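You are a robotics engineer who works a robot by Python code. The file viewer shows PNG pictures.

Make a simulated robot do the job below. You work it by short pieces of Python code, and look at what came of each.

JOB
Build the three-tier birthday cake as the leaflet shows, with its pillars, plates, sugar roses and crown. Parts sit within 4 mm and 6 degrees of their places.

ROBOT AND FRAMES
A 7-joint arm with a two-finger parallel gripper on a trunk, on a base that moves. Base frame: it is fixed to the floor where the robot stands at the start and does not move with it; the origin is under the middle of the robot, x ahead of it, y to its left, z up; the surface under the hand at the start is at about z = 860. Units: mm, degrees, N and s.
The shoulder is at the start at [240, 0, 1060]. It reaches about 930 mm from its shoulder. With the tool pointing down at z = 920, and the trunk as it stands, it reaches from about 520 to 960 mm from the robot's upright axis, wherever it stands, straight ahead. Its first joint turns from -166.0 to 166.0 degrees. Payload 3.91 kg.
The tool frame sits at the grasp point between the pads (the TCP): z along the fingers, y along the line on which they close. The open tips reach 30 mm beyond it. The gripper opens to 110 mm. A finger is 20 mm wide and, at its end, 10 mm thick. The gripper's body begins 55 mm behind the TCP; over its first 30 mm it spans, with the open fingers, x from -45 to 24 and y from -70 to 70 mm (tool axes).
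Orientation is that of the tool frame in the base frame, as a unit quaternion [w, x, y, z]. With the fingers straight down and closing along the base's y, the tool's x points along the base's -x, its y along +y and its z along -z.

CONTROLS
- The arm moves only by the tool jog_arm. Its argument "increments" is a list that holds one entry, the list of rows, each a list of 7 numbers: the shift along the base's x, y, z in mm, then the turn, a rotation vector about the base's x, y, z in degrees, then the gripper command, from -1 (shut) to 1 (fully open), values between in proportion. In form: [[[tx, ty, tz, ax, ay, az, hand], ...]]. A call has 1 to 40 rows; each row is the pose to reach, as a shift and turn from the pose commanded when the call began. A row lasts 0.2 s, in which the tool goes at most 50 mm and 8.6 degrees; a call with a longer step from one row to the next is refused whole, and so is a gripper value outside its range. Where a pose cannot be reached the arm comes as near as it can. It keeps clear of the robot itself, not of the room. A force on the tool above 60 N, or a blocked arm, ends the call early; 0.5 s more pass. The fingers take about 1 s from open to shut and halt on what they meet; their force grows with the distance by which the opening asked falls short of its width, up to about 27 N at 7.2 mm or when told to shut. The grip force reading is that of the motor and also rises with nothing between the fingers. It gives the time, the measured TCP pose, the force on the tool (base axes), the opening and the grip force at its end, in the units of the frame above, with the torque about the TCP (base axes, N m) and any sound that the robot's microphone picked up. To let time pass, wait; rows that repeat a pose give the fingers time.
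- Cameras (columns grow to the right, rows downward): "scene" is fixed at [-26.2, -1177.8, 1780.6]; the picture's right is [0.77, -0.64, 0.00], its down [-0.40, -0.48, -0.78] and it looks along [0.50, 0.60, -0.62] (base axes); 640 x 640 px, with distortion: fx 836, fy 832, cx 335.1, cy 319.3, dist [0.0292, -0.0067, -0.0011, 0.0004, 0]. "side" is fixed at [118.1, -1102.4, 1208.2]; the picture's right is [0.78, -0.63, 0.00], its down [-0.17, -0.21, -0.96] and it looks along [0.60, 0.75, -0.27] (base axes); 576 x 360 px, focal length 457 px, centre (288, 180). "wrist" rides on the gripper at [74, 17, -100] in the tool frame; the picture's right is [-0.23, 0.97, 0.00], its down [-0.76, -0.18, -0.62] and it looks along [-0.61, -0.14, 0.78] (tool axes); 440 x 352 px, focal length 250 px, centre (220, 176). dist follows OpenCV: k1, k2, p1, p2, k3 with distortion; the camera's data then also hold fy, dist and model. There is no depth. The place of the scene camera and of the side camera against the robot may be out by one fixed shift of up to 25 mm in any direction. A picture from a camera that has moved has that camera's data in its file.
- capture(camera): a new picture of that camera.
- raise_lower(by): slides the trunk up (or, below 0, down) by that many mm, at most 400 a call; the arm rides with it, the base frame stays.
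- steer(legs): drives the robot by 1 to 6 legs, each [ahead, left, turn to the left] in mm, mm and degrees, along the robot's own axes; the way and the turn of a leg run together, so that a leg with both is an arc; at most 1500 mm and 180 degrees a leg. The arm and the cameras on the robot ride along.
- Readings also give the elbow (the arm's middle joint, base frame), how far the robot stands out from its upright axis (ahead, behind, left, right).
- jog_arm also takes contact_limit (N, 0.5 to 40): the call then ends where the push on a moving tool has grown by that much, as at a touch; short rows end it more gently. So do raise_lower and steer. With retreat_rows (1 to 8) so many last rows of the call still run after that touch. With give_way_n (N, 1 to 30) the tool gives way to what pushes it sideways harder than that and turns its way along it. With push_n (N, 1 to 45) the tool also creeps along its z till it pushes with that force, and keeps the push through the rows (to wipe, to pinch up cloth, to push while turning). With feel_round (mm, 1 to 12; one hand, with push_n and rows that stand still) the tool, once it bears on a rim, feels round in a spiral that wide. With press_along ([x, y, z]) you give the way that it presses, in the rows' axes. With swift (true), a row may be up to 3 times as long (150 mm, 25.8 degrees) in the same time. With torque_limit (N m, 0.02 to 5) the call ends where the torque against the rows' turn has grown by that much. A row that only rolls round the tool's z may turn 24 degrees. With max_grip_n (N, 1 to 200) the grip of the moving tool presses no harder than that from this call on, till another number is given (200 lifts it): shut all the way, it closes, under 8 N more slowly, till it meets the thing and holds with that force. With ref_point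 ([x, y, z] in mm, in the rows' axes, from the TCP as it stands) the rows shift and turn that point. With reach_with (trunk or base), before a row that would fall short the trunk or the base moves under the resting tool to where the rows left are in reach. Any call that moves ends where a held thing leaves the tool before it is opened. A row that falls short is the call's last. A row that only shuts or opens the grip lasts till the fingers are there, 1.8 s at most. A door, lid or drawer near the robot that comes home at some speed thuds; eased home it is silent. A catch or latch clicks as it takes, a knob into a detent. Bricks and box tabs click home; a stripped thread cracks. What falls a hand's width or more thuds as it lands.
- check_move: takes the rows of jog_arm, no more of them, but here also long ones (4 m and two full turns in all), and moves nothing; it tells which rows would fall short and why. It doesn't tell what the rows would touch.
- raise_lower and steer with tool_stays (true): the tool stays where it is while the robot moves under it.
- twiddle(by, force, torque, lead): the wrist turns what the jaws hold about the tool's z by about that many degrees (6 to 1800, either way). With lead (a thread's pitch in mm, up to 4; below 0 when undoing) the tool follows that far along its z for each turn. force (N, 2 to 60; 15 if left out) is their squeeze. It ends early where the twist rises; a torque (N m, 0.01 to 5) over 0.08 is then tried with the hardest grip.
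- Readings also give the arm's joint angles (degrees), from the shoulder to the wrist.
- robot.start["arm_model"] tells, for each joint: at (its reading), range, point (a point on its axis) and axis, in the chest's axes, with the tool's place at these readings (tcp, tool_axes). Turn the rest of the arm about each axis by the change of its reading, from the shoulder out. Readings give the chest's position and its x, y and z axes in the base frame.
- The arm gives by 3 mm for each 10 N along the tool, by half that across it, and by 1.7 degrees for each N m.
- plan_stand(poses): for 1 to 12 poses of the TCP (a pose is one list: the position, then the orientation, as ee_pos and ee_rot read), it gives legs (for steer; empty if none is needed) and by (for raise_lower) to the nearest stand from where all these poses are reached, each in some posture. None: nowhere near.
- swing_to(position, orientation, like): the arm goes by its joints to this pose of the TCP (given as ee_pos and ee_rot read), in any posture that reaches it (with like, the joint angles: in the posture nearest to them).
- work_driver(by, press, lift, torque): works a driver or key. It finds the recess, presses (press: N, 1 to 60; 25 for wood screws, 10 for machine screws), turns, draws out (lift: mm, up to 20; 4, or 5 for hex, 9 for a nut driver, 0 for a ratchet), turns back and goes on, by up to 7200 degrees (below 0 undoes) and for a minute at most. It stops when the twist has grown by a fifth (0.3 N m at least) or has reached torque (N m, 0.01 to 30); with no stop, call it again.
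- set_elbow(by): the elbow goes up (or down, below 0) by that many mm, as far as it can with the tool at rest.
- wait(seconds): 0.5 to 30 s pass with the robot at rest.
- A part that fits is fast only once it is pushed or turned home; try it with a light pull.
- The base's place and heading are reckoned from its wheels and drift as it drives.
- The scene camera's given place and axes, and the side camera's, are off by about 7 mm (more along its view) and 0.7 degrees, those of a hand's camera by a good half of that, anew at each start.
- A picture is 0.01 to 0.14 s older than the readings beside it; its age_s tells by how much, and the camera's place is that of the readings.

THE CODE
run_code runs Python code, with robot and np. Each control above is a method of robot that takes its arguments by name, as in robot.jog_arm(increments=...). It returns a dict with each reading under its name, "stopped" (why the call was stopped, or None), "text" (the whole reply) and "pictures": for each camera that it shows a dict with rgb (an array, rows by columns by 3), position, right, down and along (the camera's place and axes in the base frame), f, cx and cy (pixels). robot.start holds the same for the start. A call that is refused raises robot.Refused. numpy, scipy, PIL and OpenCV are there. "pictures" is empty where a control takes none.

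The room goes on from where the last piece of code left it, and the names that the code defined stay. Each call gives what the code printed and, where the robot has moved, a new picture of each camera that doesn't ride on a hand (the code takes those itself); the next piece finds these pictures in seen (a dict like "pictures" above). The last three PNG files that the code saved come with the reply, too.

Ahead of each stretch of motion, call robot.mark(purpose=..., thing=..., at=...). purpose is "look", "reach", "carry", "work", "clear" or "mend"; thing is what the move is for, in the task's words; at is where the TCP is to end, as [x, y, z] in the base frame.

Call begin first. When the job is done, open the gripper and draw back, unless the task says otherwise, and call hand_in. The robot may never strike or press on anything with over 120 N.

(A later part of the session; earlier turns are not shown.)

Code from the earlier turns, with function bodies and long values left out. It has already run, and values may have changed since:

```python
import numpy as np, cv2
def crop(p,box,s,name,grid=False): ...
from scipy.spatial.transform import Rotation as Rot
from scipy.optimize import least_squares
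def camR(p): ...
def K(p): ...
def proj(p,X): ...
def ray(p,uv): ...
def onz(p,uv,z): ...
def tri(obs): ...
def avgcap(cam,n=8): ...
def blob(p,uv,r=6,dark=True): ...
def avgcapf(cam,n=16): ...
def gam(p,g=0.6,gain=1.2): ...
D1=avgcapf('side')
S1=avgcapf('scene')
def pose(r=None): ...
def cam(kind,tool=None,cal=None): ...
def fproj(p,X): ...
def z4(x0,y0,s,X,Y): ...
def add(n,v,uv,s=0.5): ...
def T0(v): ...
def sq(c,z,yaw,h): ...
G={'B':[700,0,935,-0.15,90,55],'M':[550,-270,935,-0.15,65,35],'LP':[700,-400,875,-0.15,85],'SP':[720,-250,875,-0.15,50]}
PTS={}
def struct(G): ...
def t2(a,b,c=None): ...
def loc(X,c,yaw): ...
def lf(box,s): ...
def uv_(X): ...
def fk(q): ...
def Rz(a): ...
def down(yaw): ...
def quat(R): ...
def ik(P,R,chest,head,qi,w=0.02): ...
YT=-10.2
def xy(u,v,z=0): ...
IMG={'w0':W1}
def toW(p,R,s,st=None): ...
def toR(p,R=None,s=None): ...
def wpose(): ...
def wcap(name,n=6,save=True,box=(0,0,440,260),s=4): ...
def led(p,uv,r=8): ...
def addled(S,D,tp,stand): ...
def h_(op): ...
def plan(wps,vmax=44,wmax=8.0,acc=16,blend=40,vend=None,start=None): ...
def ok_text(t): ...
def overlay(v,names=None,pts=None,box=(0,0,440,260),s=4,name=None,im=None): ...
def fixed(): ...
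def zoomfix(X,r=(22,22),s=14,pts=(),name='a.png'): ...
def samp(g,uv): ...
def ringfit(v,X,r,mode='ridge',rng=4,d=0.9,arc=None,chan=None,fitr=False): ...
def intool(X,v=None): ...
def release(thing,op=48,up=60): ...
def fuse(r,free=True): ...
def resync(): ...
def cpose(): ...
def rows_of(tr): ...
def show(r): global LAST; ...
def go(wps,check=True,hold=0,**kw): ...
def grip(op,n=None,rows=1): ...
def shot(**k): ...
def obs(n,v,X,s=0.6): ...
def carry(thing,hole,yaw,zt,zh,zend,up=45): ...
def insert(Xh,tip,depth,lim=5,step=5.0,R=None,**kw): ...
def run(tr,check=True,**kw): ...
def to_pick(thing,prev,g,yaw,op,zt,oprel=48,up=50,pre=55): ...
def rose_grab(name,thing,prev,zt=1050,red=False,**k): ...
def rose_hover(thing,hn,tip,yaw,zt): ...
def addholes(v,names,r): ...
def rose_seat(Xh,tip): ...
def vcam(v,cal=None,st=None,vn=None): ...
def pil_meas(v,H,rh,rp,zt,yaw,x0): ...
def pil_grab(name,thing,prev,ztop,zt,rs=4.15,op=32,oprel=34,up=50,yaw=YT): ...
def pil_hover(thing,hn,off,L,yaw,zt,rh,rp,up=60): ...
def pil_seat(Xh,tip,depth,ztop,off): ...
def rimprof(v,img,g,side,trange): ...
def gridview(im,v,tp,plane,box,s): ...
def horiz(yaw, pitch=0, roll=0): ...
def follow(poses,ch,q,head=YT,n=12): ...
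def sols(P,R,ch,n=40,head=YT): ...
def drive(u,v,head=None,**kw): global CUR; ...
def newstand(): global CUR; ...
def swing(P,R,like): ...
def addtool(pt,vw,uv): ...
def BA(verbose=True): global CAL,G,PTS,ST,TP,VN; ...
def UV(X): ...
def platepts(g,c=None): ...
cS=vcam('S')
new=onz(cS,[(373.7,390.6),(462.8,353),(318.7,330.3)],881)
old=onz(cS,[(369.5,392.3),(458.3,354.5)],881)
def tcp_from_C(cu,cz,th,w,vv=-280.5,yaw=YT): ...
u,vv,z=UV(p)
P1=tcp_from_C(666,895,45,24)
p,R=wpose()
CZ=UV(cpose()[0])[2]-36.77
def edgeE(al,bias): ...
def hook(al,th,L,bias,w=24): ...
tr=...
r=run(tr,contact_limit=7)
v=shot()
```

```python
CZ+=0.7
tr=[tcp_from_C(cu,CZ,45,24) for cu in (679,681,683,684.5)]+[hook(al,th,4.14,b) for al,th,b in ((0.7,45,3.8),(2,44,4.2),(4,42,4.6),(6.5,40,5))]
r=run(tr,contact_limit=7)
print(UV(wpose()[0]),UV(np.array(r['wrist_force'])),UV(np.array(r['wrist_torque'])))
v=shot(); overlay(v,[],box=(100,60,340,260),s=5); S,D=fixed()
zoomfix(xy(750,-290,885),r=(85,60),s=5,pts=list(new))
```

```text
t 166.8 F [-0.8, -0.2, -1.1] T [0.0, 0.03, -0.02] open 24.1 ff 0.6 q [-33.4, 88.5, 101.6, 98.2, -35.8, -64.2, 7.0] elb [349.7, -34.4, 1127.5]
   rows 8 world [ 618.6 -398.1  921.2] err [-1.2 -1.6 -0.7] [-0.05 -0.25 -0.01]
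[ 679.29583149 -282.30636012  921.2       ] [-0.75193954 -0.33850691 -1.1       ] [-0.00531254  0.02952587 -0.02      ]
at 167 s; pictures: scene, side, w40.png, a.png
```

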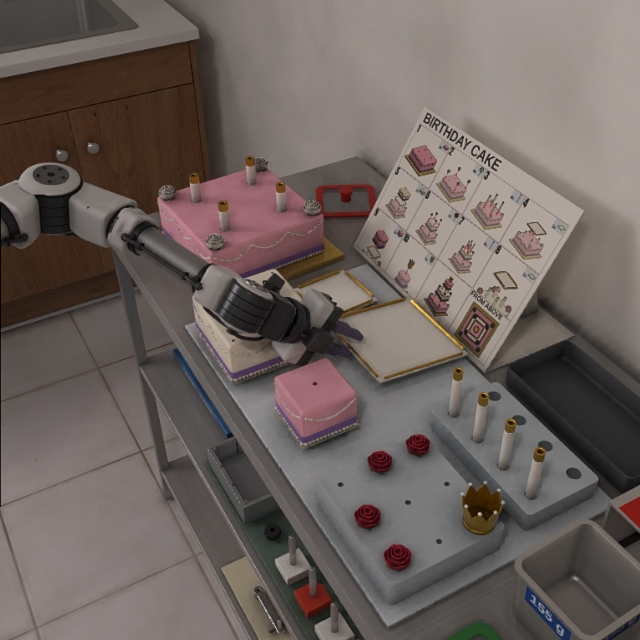

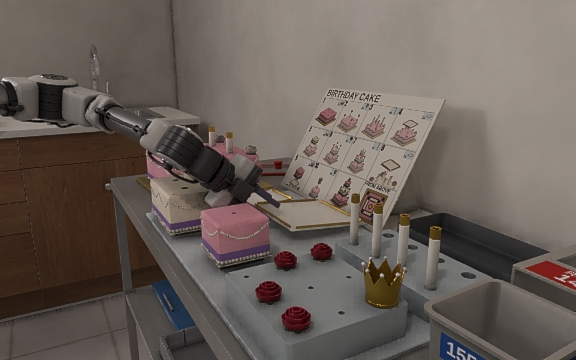

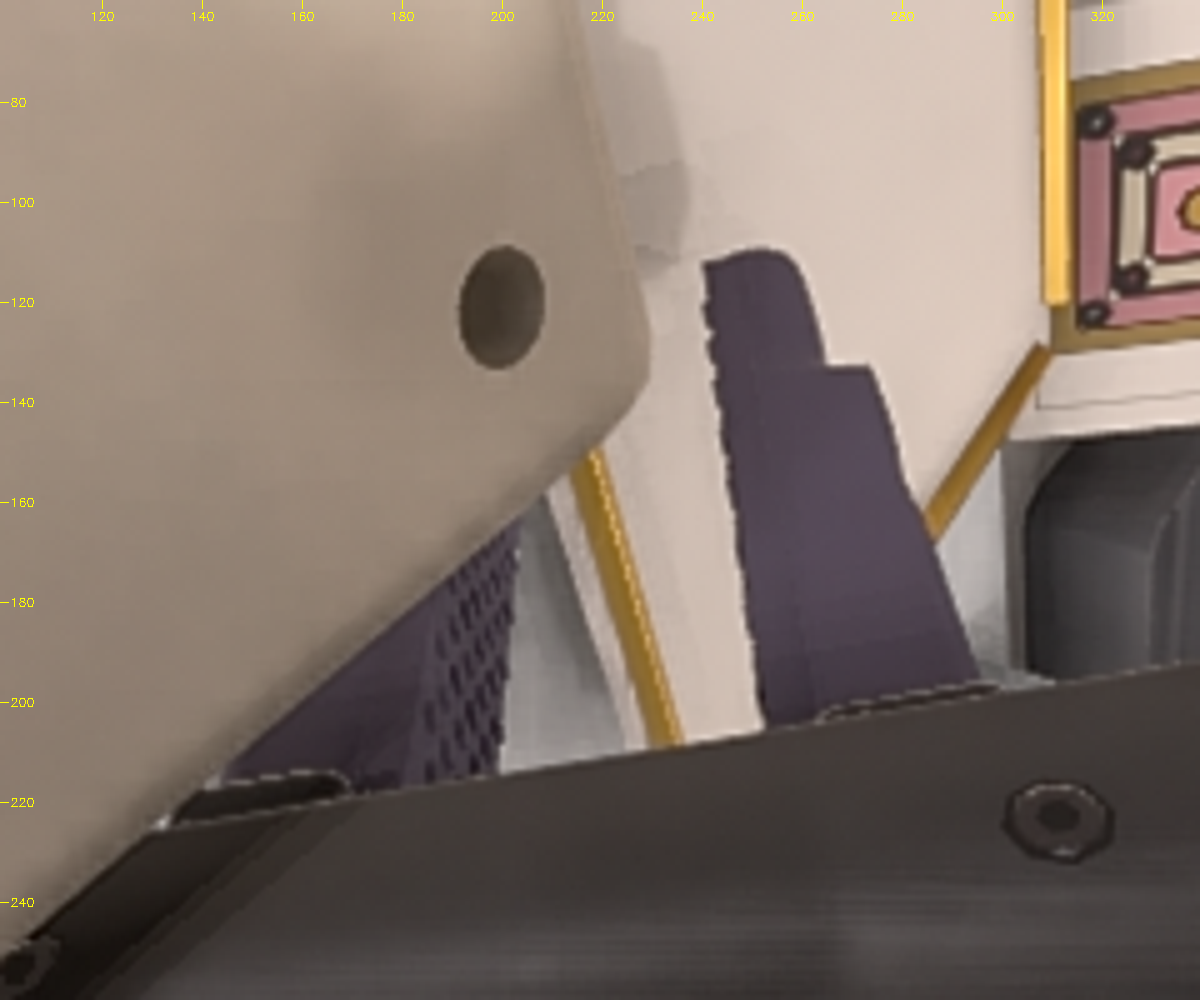

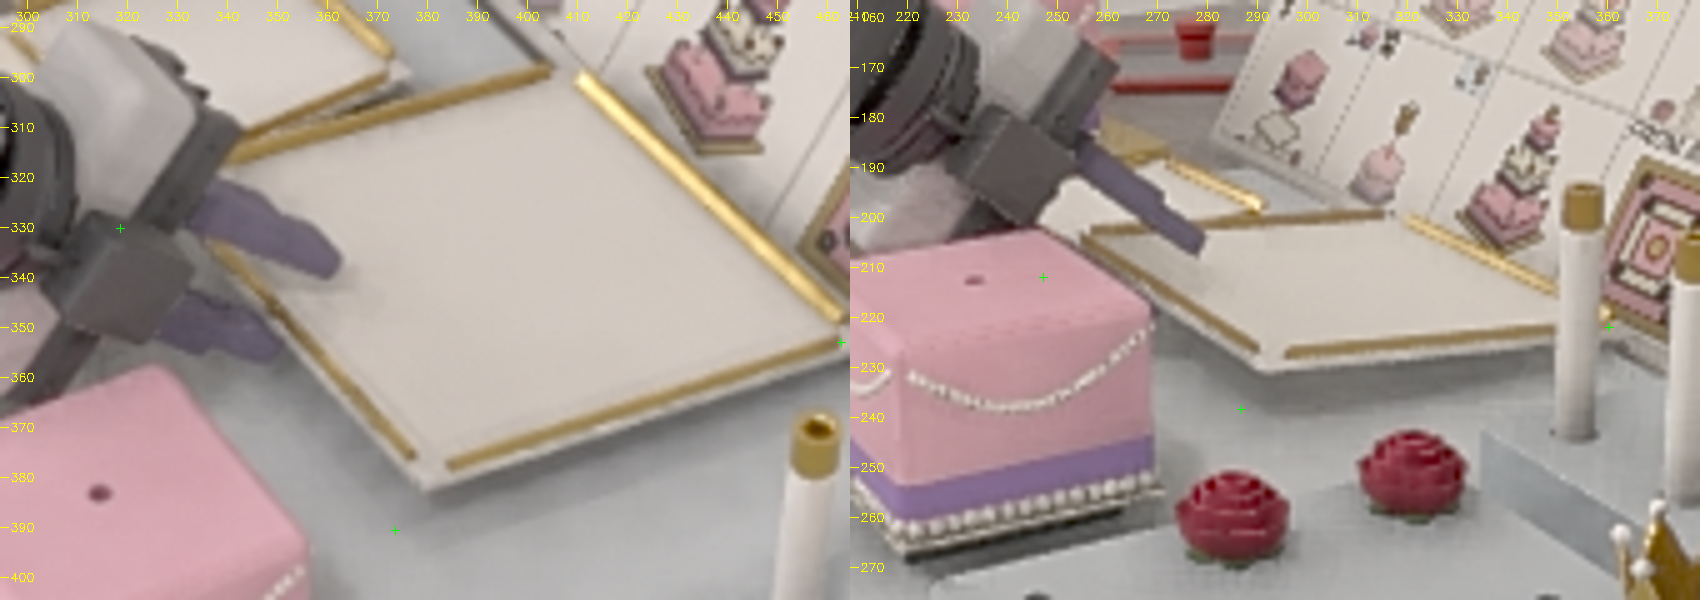

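```python
def plate_model(h=86.8,rim=5.5):
    # rim centre lines (top-ish) and corners in plate frame; z=0 is the top face
    return h
def goldmap(im):
    f=im['f32']; return (f[...,0]-f[...,2])/(f[...,0]+f[...,2]+1)
def rim_obs(v,im,C,R,h,sides=(0,1,2,3),n=14,sr=5.0):
    """find the middle of the gold band across each side; returns list of (plate point, normal2d, pixel)"""
    c=vcam(v); g=goldmap(im); out=[]; Hh,Ww=g.shape
    for s in sides:
        nn=Rz(90*s).apply([1,0,0]); tt=Rz(90*s).apply([0,1,0])
        for t in np.linspace(-(h-16),h-16,n):
            q=nn*(h-2.3)+tt*t+[0,0,2.9]; X=C+R.apply(q)
            if (X-c['position'])@c['along']<20: continue
            a,b=fproj(c,[X,X+R.apply(tt)]); d=(b-a)/np.linalg.norm(b-a); m=np.array([-d[1],d[0]])
            w=max(sr,sr*np.linalg.norm(b-a)*1.5)
            if not(w+1<a[0]<Ww-w-2 and w+1<a[1]<Hh-w-2): continue
            ks=np.linspace(-w,w,41); pr=np.mean([samp(g,a+ks[:,None]*m+j*d) for j in(-1,0,1)],0)
            if pr.max()<0.22 or pr[0]>0.17 or pr[-1]>0.17: continue
            wt=np.clip(pr-0.5*(pr.max()+0.08),0,None); out.append((q,m,a+m*(wt*ks).sum()/wt.sum()))
    return out
def fit_plate(C,R,views,h=86.8,it=3,prior=(10,5),quiet=False):
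    C0,R0_=np.array(C,float),R
    for k in range(it):
        ob={v:rim_obs(v,im,C,R,h,sr=6 if k==0 else 4.5) for v,im in views}
        def res(x):
            Q=Rot.from_rotvec(np.radians(x[3:]))*R; r=[]
            for v,os in ob.items():
                if os:
                    uv=fproj(vcam(v),C+x[:3]+Q.apply([o[0] for o in os])); r.append(np.sum((uv-np.array([o[2] for o in os]))*np.array([o[1] for o in os]),1)/(0.4 if v in 'SD' else 0.8))
            r+=[(C+x[:3]-C0)/prior[0],np.degrees((Q*R0_.inv()).as_rotvec())/prior[1]]
            return np.concatenate(r)
        s=least_squares(res,np.zeros(6),loss='soft_l1'); C=C+s.x[:3]; R=Rot.from_rotvec(np.radians(s.x[3:]))*R
    if not quiet: print('n',{v:len(o) for v,o in ob.items()},'rms',np.sqrt(np.mean(s.fun**2)).round(2),'C',C.round(1),'uv',UV(C).round(1),'ypr',R.as_euler('ZYX',degrees=True).round(2))
    return C,R
C,Rp=fit_plate(np.array(G['LP'][:3]),Rz(np.degrees(G['LP'][3])),[('S',S1),('D',D1),('w1',IMG['w1'])])
C,Rp=fit_plate(xy(779,-288,889),Rz(-8.8)*Rot.from_euler('y',6,degrees=True),[('S',S),('D',D),(v,IMG[v])])
def edge_in_tool(C,Rp,h=86.8):
    p,R=wpose(); a,b=[R.inv().apply(C+Rp.apply([-h,t,-3])-p) for t in(-50,50)]; e=a+(b-a)*(0-a[0])/(b[0]-a[0]); print('edge in tool',e.round(1),'L',round(30-e[2],1),'centre in tool',R.inv().apply(C-p).round(1)); return e
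edge_in_tool(C,Rp)
```

```text
n {'S': 56, 'D': 41, 'w1': 47} rms 0.83 C [ 699.8 -416.4  881.6] uv [ 762.5 -285.9  881.6] ypr [-9.09  0.05  0.24]
n {'S': 43, 'D': 39, 'w40': 17} rms 0.5 C [ 717.7 -421.7  888.1] uv [ 781.1 -287.9  888.1] ypr [-9.92  6.03 -0.14]
edge in tool [  0.  -11.1  28.9] L 1.1 centre in tool [-5.6 39.6 99.4]
at 167 s; pictures: none, as the robot has not moved
```

```python
tr=[hook(al,th,4.14,b) for al,th,b in ((7.5,37.5,6),(9,34,7),(10.5,31,8),(12.5,28,9),(14.5,25.5,10),(16.5,23.5,11),(18.5,22,12),(20,21,13))]
tr+=[hook(20,21,L,13) for L in (8,12,16,20)]
r=run(tr,contact_limit=5)
print(UV(wpose()[0]),UV(np.array(r['wrist_force'])),UV(np.array(r['wrist_torque'])))
v=shot(); overlay(v,[],box=(100,0,440,260),s=4); S,D=fixed()
zoomfix(xy(770,-290,900),r=(85,60),s=5)
C,Rp=fit_plate(xy(792,-288,901),Rz(-10)*Rot.from_euler('y',19.5,degrees=True),[('S',S),('D',D),(v,IMG[v])]); edge_in_tool(C,Rp)
```

```text
t 169.7 F [0.0, 1.0, -0.7] T [-0.01, 0.03, 0.03] open 24.1 ff 0.3 q [-33.9, 86.1, 103.9, 98.9, -11.1, -63.7, -4.5] elb [349.0, -31.0, 1101.9]
   rows 12 world [ 644.3 -400.5  942.9] err [-0.5  0.5 -1.7] [ 0.1  -0.01 -0.16]
[ 705.01083924 -280.07289277  942.9       ] [-0.17708474  0.98419561 -0.7       ] [-0.0151545   0.02775502  0.03      ]
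n {'S': 41, 'D': 32, 'w41': 23} rms 0.33 C [ 733.1 -424.7  901.7] uv [ 796.8 -288.2  901.7] ypr [-10.11  19.13  -0.07]
edge in tool [  0.  -11.4  13.8] L 16.2 centre in tool [ -7.9  -5.5 100.4]
at 170 s; pictures: scene, side, w41.png, a.png
```

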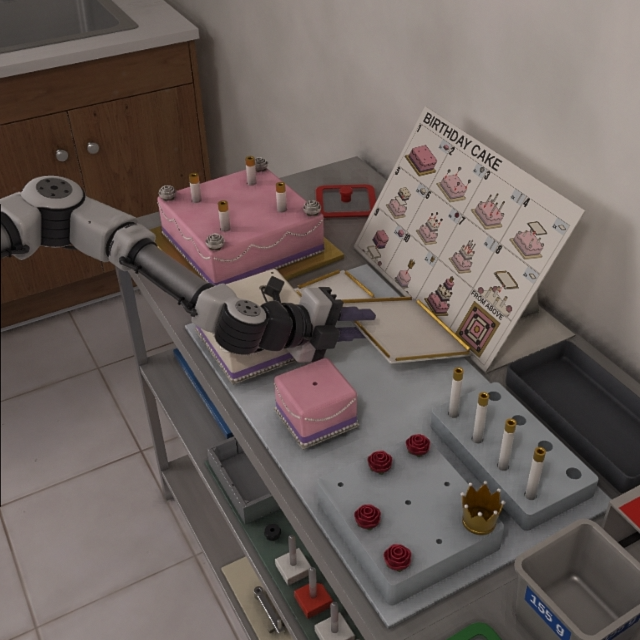

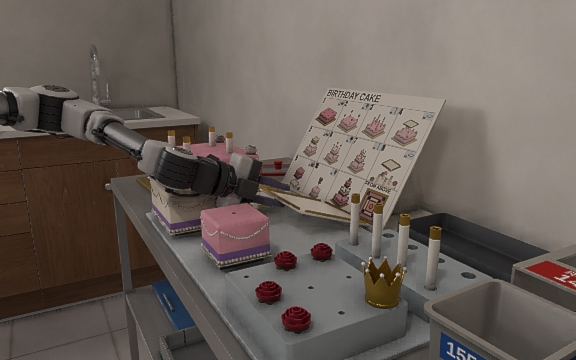

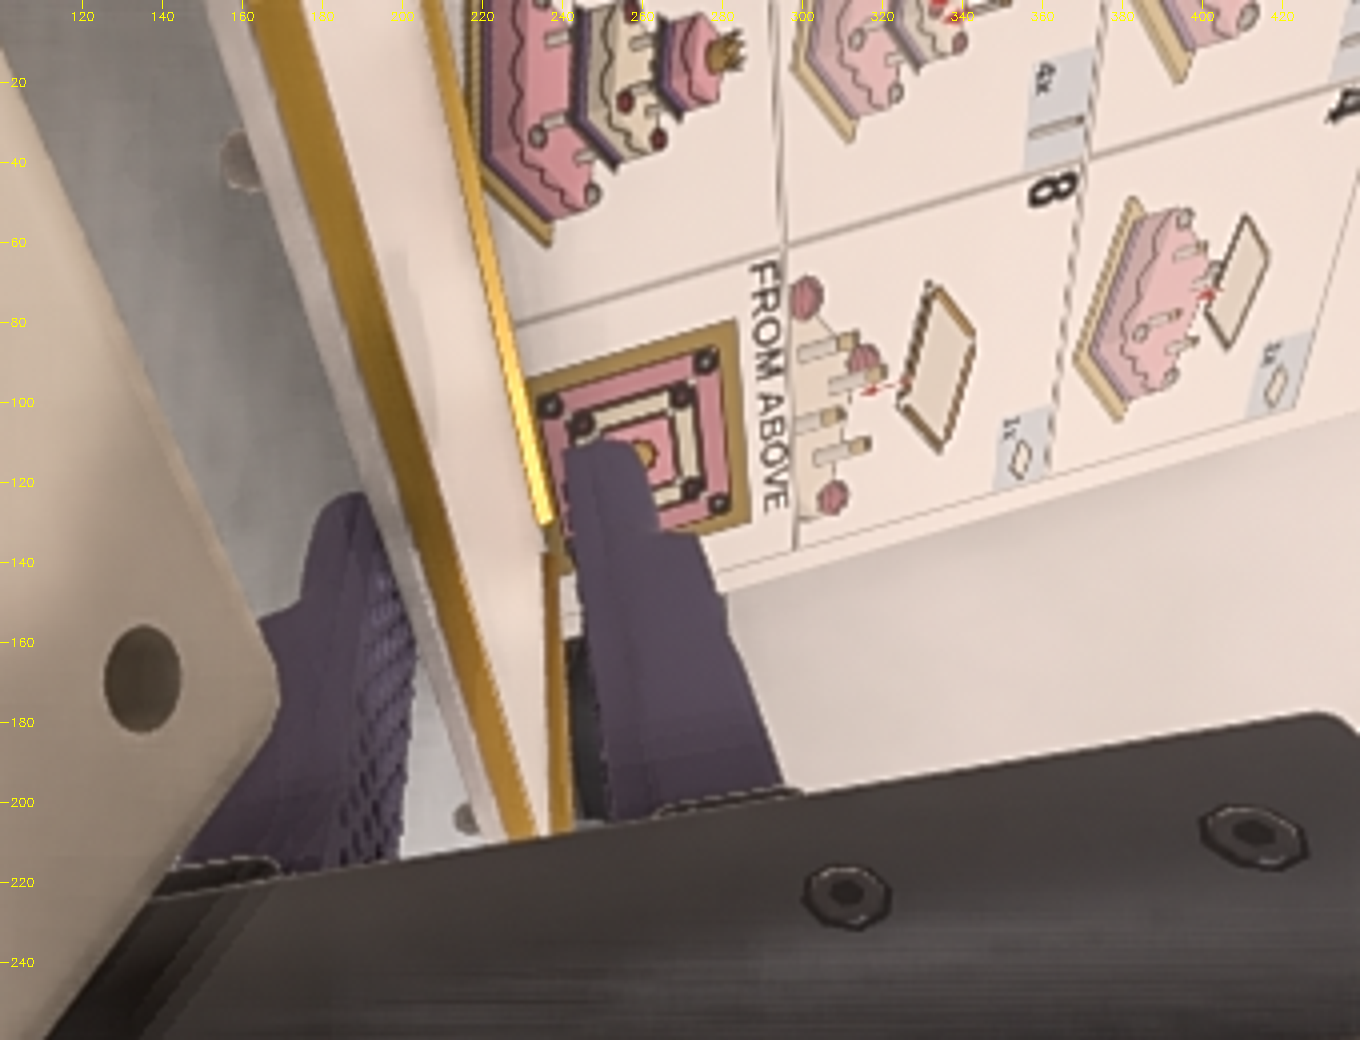

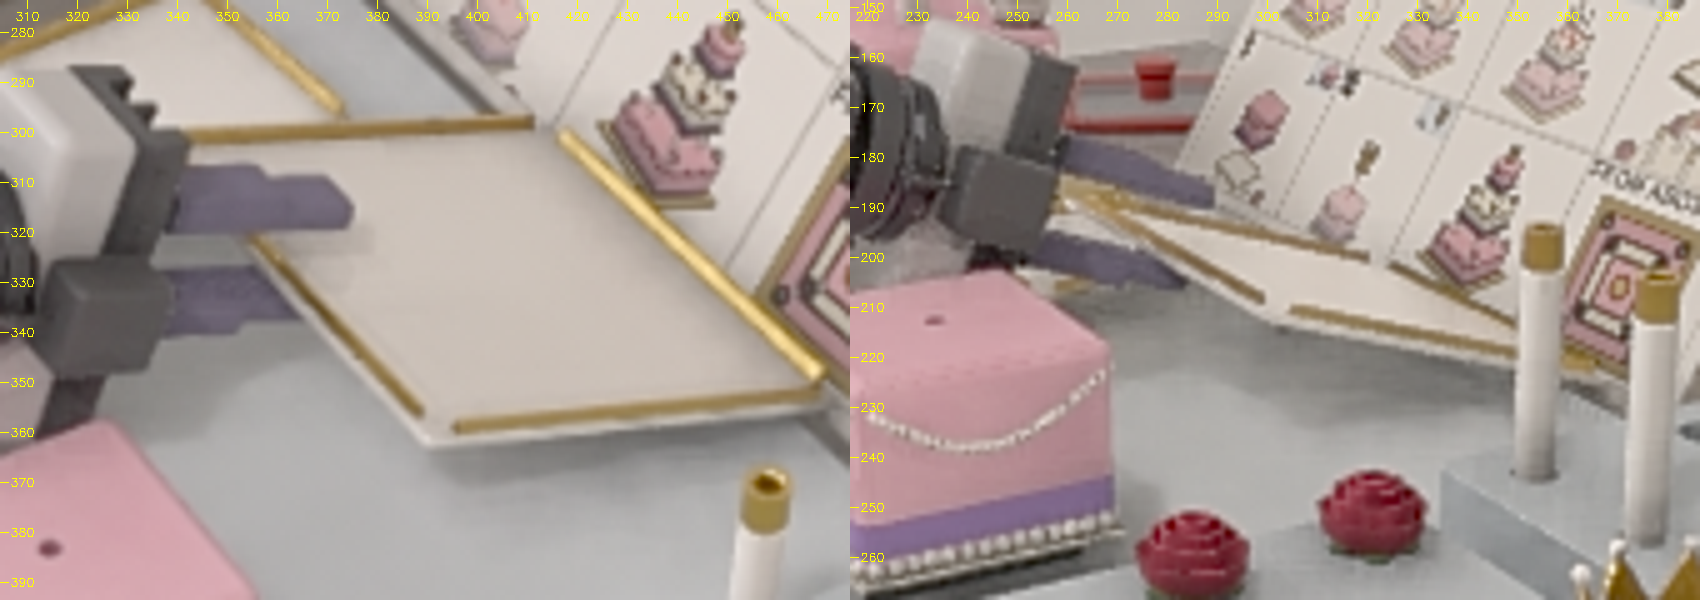

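```python
r=run([hook(20,21,L,13) for L in (24,28,30)],contact_limit=5)
grip(0,200)
v=shot(); S,D=fixed()
C,Rp=fit_plate(C+[0,0,3],Rz(-10)*Rot.from_euler('y',21,degrees=True),[('S',S),('D',D),(v,IMG[v])]); edge_in_tool(C,Rp)
overlay(v,[],pts=[C+Rp.apply([-60,s*60,z]) for s in(-1,1) for z in(-3,-13)],box=(100,0,340,260),s=5)
```

```text
t 170.6 F [-1.1, 0.0, 0.2] T [0.01, -0.02, 0.0] open 24.1 ff 0.4 q [-33.2, 85.7, 103.7, 96.6, -11.1, -62.3, -4.1] elb [349.1, -35.2, 1099.0]
   rows 3 world [ 653.2 -400.5  940.7] err [-0.8  2.2 -0.4] [ 0.1  -0.01 -0.16]
t 171.5 F [-0.5, 1.2, 0.7] T [0.07, 0.15, 0.01] open 8.6 ff 26.2 q [-33.1, 85.7, 103.7, 96.6, -11.4, -62.3, -4.0] elb [352.1, -39.1, 1099.2]
    ['mean force: [-0.07, 0.04, -0.23]']
n {'S': 39, 'D': 25, 'w42': 14} rms 0.69 C [ 735.7 -425.3  906.1] uv [ 799.4 -288.3  906.1] ypr [-10.15  20.93   0.01]
edge in tool [ 0.  -4.2  5.3] L 24.7 centre in tool [-9.7 -0.8 92.1]
at 172 s; pictures: scene, side, w42.png
```

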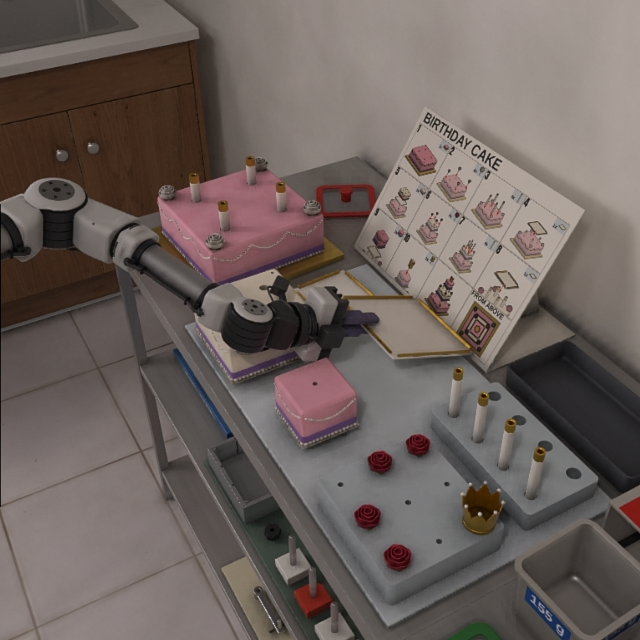

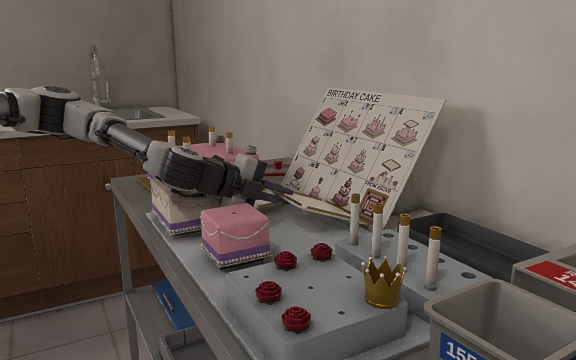

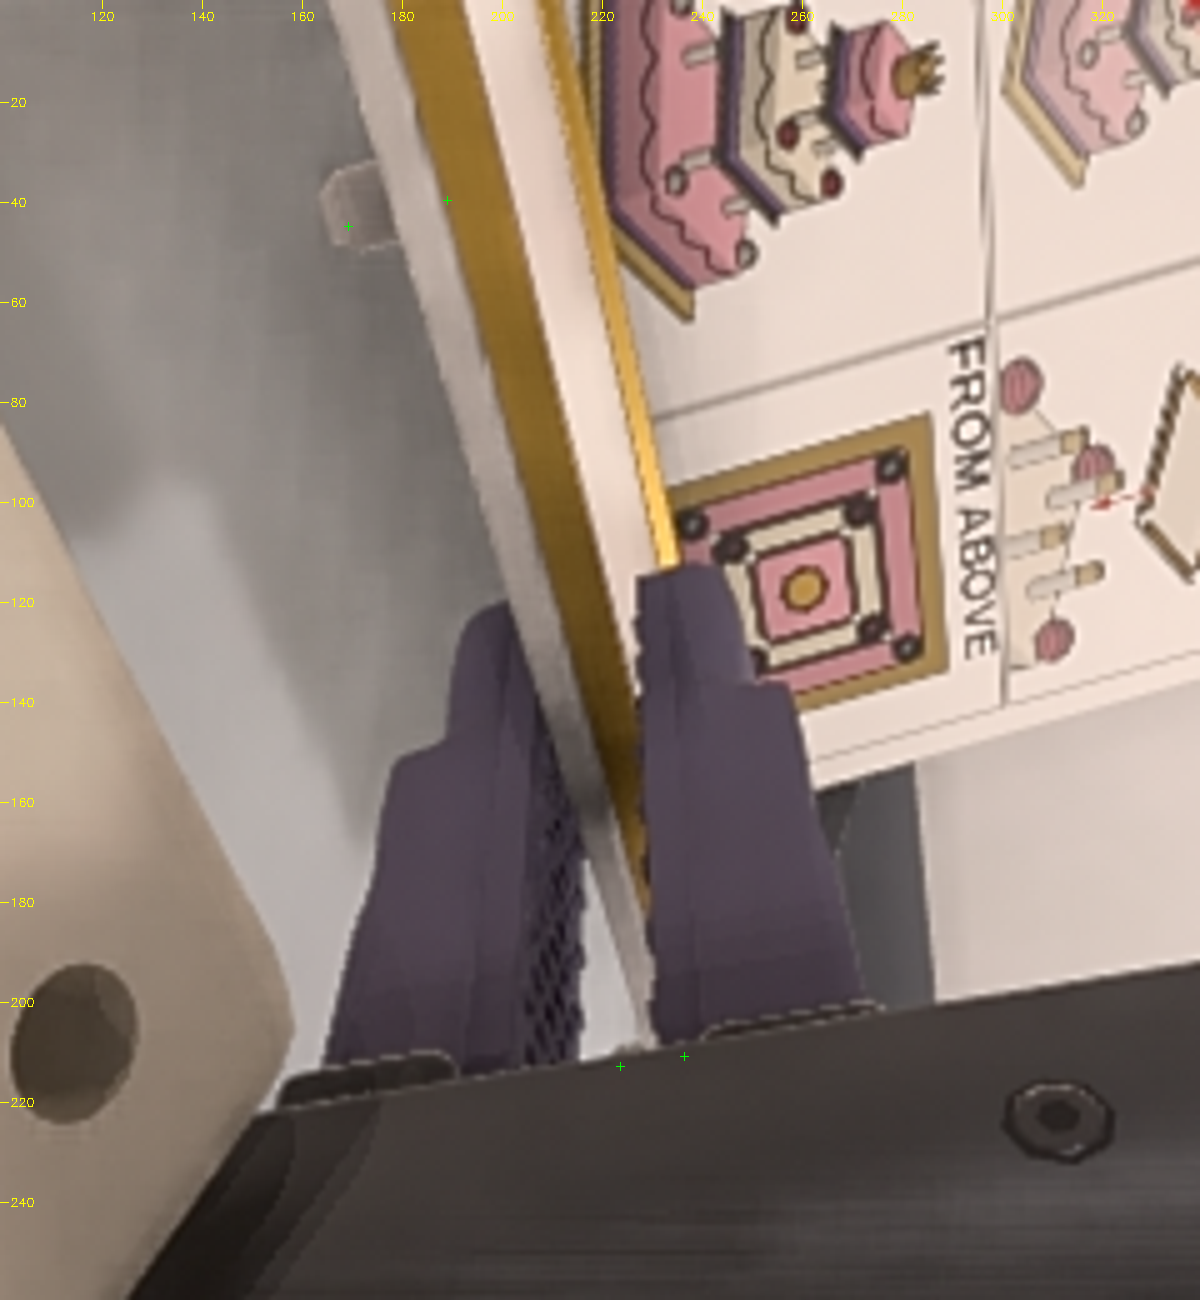

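```python
p,R=wpose(); Pin=R.inv().apply(C-p); Rin=R.inv()*Rp
YB=np.degrees(0.5*(G['B'][3]+G['Q'][3])); CB=0.5*(G['B'][:2]+G['Q'][:2]); print(YB,CB)
Rt=Rz(YB)*Rin.inv(); Pt=np.r_[CB,1011.2+3]-Rt.apply(Pin); print(UV(Pt),(Rt*horiz(YB).inv()).as_rotvec(degrees=True))
robot.mark(purpose='carry',thing='large plate',at=list(map(float,toR(Pt))))
u,vv,z=UV(cpose()[0])
go([(xy(u-12,vv,1000),horiz(YT,14),None,25),(xy(660,vv,1060),horiz(YT+0.5,3),None,35),(Pt+[0,0,48],Rt,None,25),(Pt+[0,0,19],None,None)],vmax=34,wmax=6,acc=9,vend=5)
v=shot(); S,D=fixed(); p,R=wpose()
C,Rp=fit_plate(p+R.apply(Pin),R*Rin,[('S',S),('D',D),(v,IMG[v])]); edge_in_tool(C,Rp)
pegs=[C+Rp.apply([a*60,s*60,z]) for a in(-1,1) for s in(-1,1) for z in(-13,)]
overlay(v,['Q_nl','Q_fl','Q_nr','Q_fr'],pts=pegs,box=(60,0,340,260),s=5)
zoomfix(np.r_[CB,1015],r=(70,45),s=6,pts=pegs)
```

```text
-6.747197540066823 [700.19185449  -0.36270942]
[ 596.69635019  127.93867482 1015.44858351] [ 0.10733123  0.23814005 -0.12194888]
t 176.0 F [-0.1, -0.5, -1.0] T [0.01, 0.15, -0.04] open 8.6 ff 27.1 q [-91.6, 86.2, 101.9, 112.5, 26.3, -27.5, -20.2] elb [97.2, 206.3, 1101.3]
   rows 21 world [ 611.5   21.3 1033.9] err [ 1.6  1.  -0.5] [ 0.19 -0.08  0.26]
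n {'S': 31, 'D': 26, 'w43': 15} rms 0.91 C [ 699.3    1.5 1032.6] uv [ 688.   125.3 1032.6] ypr [-6.49  0.12  0.35]
edge in tool [ 0.  -4.   2.7] L 27.3 centre in tool [-9.5 -1.  89.5]
at 176 s; pictures: scene, side, w43.png, a.png
```

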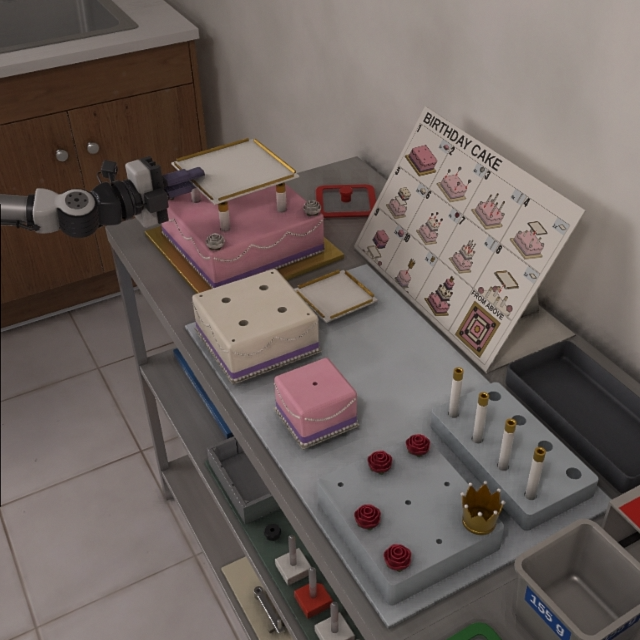

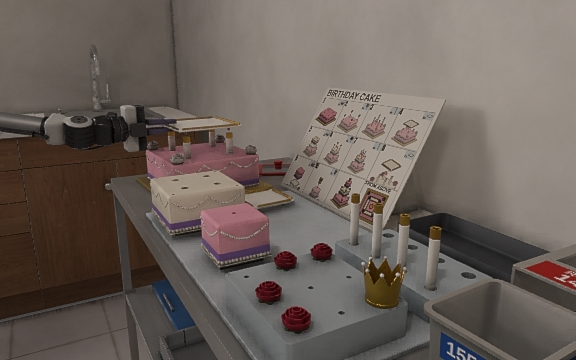

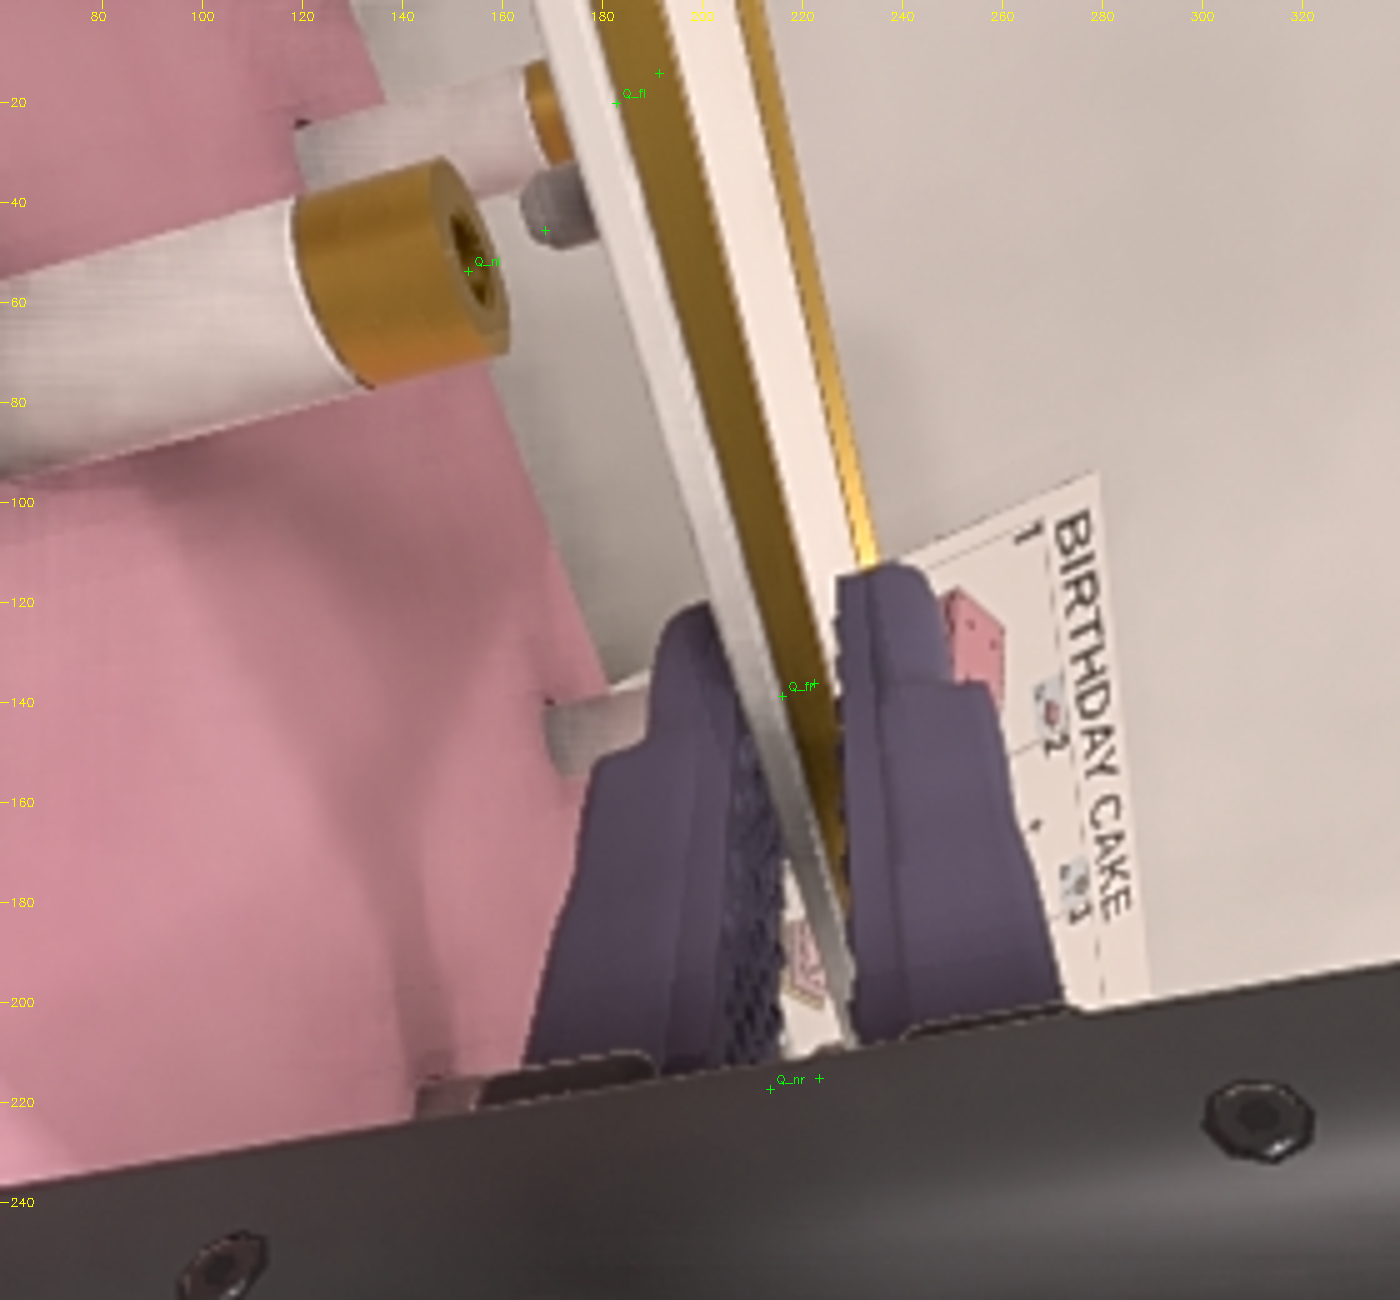

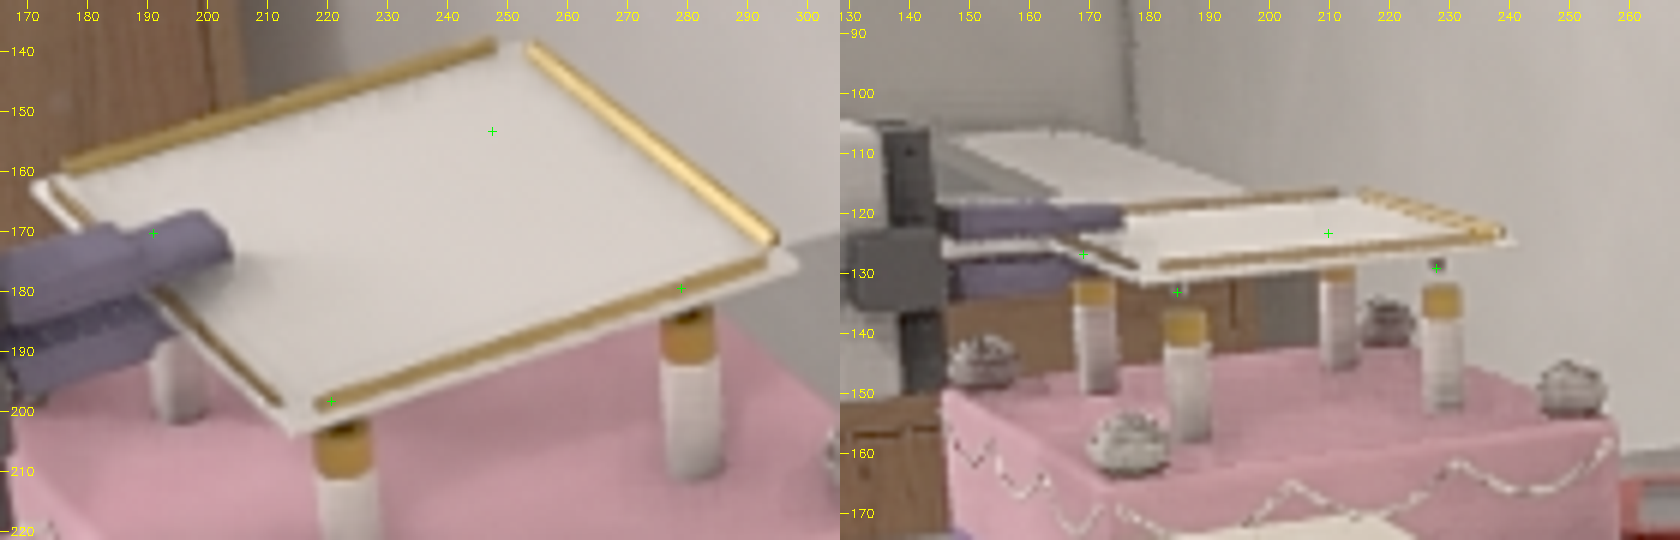

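```python
def shift(duv,rot=None,about=None):
    p,R=cpose(); Q=Rot.from_rotvec(np.radians(rot)) if rot is not None else Rot.identity()
    if about is not None: a=p+R.apply(about); p=a+Q.apply(p-a)
    return p+xy(*duv),Q*R
def fix_rot(Rp,yaw): return (Rz(yaw)*Rp.inv()).as_rotvec(degrees=True)
P1,R1=shift((1.1,-3.0,-5.5),fix_rot(Rp,YB)*[0.6,0.6,1],Pin)
p,R=cpose(); run([((p+P1)/2+[0,0,1],R1,-1),(P1,R1,-1)])
v=shot(); S,D=fixed(); p,R=wpose()
C,Rp=fit_plate(p+R.apply(Pin),R*Rin,[('S',S),('D',D),(v,IMG[v])]); edge_in_tool(C,Rp)
pegs=[C+Rp.apply([a*60,s*60,z]) for a in(-1,1) for s in(-1,1) for z in(-13,)]
overlay(v,['Q_nl'],pts=pegs,box=(120,10,200,90),s=12)
zoomfix(np.r_[CB,1005]+xy(0,-60,0),r=(45,25),s=10,pts=pegs)
```

```text
t 176.8 F [0.9, -0.7, -2.8] T [0.01, 0.14, -0.02] open 8.6 ff 27.1 q [-91.5, 84.8, 101.9, 112.1, 27.5, -26.9, -20.1] elb [95.3, 202.3, 1093.7]
   rows 2 world [ 611.8   19.1 1028.1] err [ 0.8  1.2 -0.5] [ 0.1  -0.23 -0.13]
n {'S': 28, 'D': 30, 'w44': 15} rms 0.96 C [ 699.6   -2.3 1027.1] uv [ 688.9  121.6 1027.1] ypr [-6.86 -0.1   0.21]
edge in tool [ 0.  -4.1  2.9] L 27.1 centre in tool [-10.2  -1.1  89.7]
at 177 s; pictures: scene, side, w44.png, a.png
```

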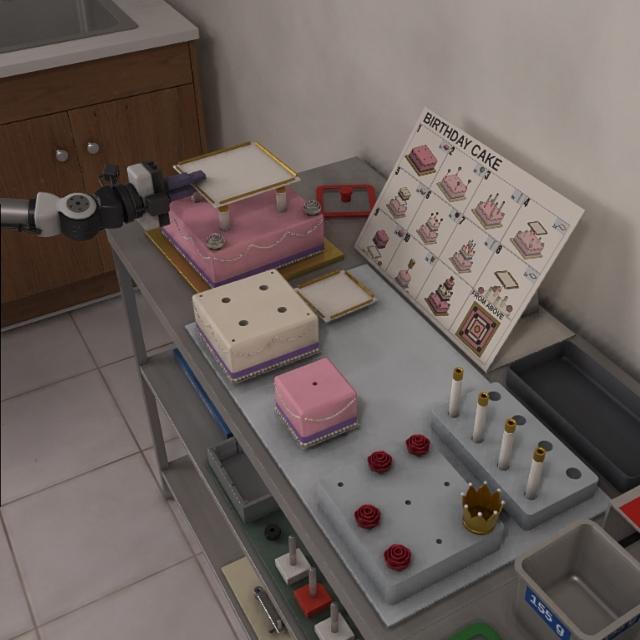

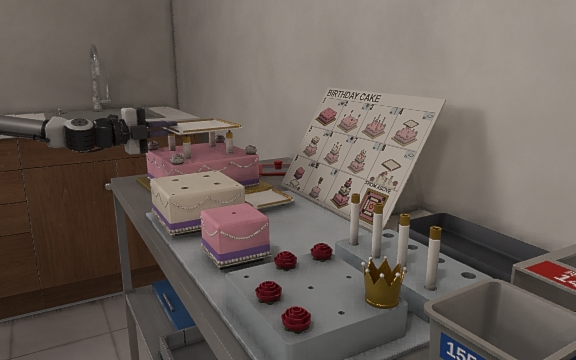

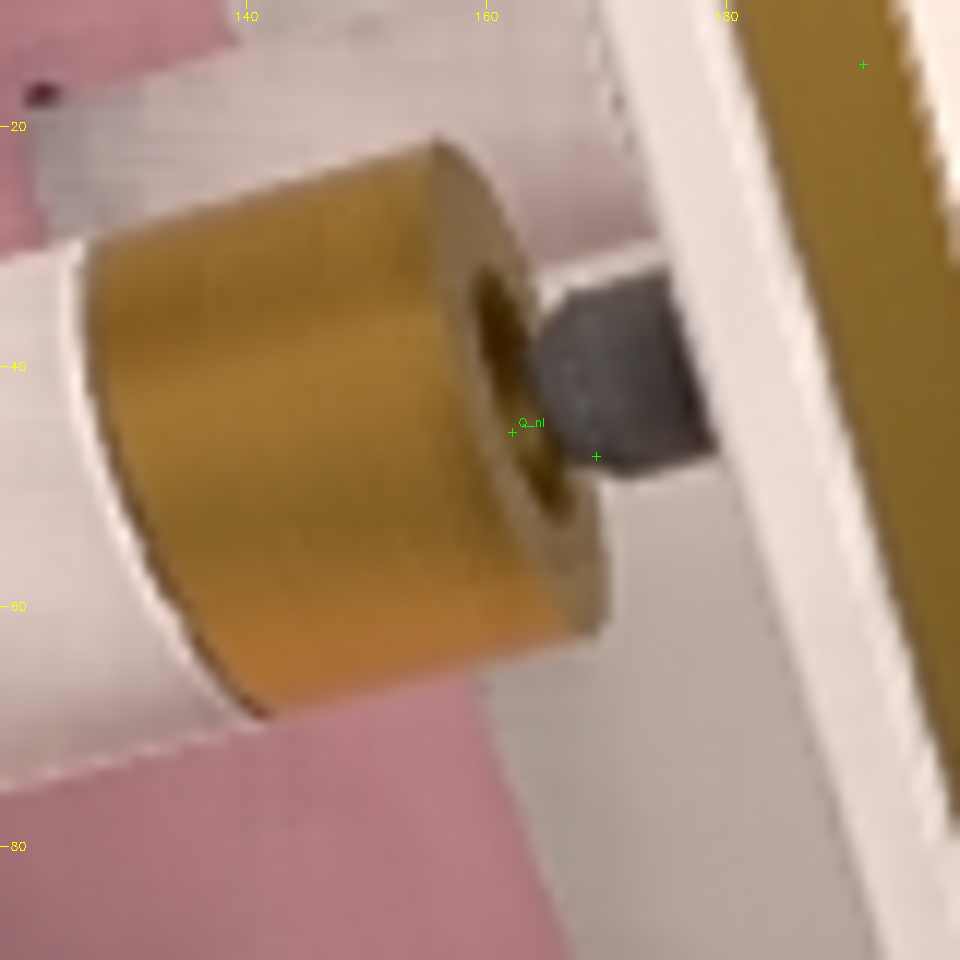

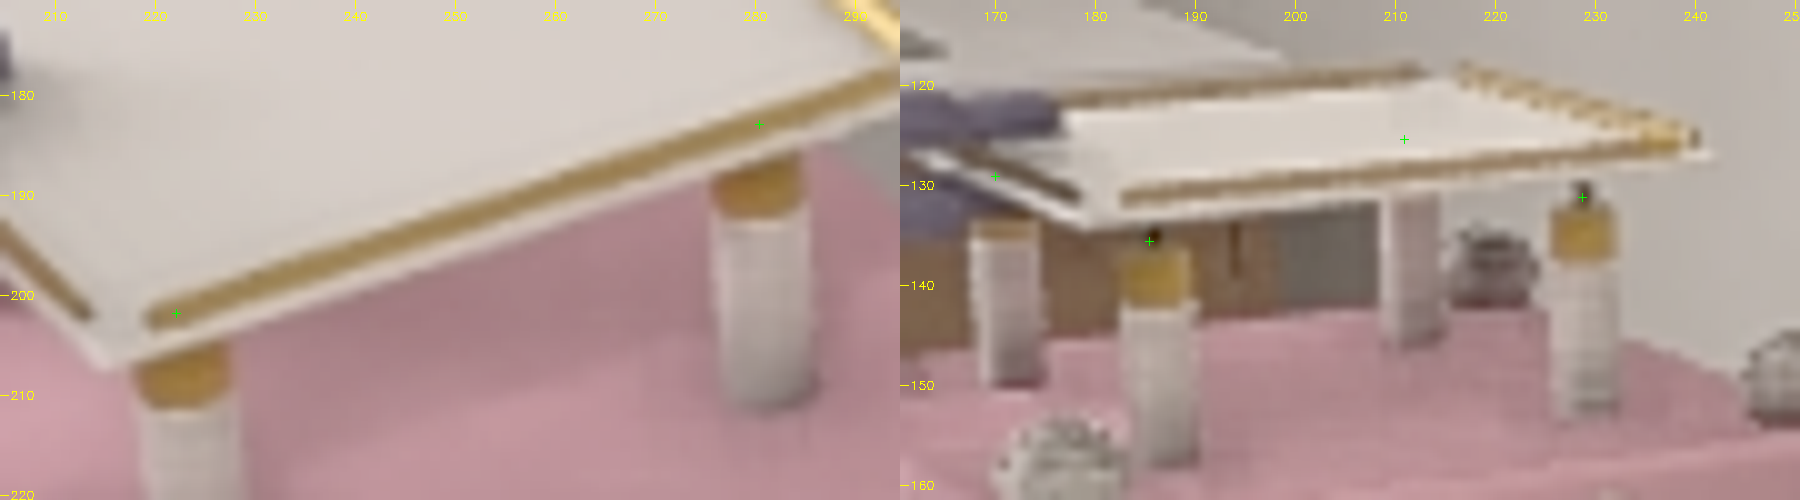

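```python
p,R=cpose()
r=run([(p+[0,0,-d],R,-1) for d in (2.5,5,7.5,10,12,14,16)],contact_limit=7)
v=shot(); S,D=fixed(); p,R=wpose(); print(UV(p))
C,Rp=fit_plate(p+R.apply(Pin),R*Rin,[('S',S),('D',D),(v,IMG[v])]); edge_in_tool(C,Rp)
overlay(v,['Q_nl'],box=(120,0,220,90),s=10)
zoomfix(np.r_[CB,1005]+xy(0,-60,0),r=(45,25),s=10)
```

```text
t 179.0 F [0.7, -0.5, 0.5] T [0.03, 0.08, 0.03] open 8.6 ff 27.3 q [-91.6, 82.7, 102.3, 111.5, 29.2, -26.6, -19.7] elb [96.0, 203.3, 1075.7]
    ["stopped in row 7: the force on the tool changed by as much as was asked; the commanded pose now lies on the row's line, as far along as the tool got"]
   rows 7 world [ 610.2   17.6 1016.6] err [-0.9 -0.4  4.1] [-0.14 -0.18 -0.  ]
[ 597.47909068  125.43549562 1016.6       ]
n {'S': 32, 'D': 32, 'w45': 15} rms 0.79 C [ 699.3   -2.8 1015.5] uv [ 688.7  121.1 1015.5] ypr [-6.97 -0.17  0.12]
edge in tool [ 0.  -4.3  4. ] L 26.0 centre in tool [-9.3 -1.2 90.8]
at 179 s; pictures: scene, side, w45.png, a.png
```

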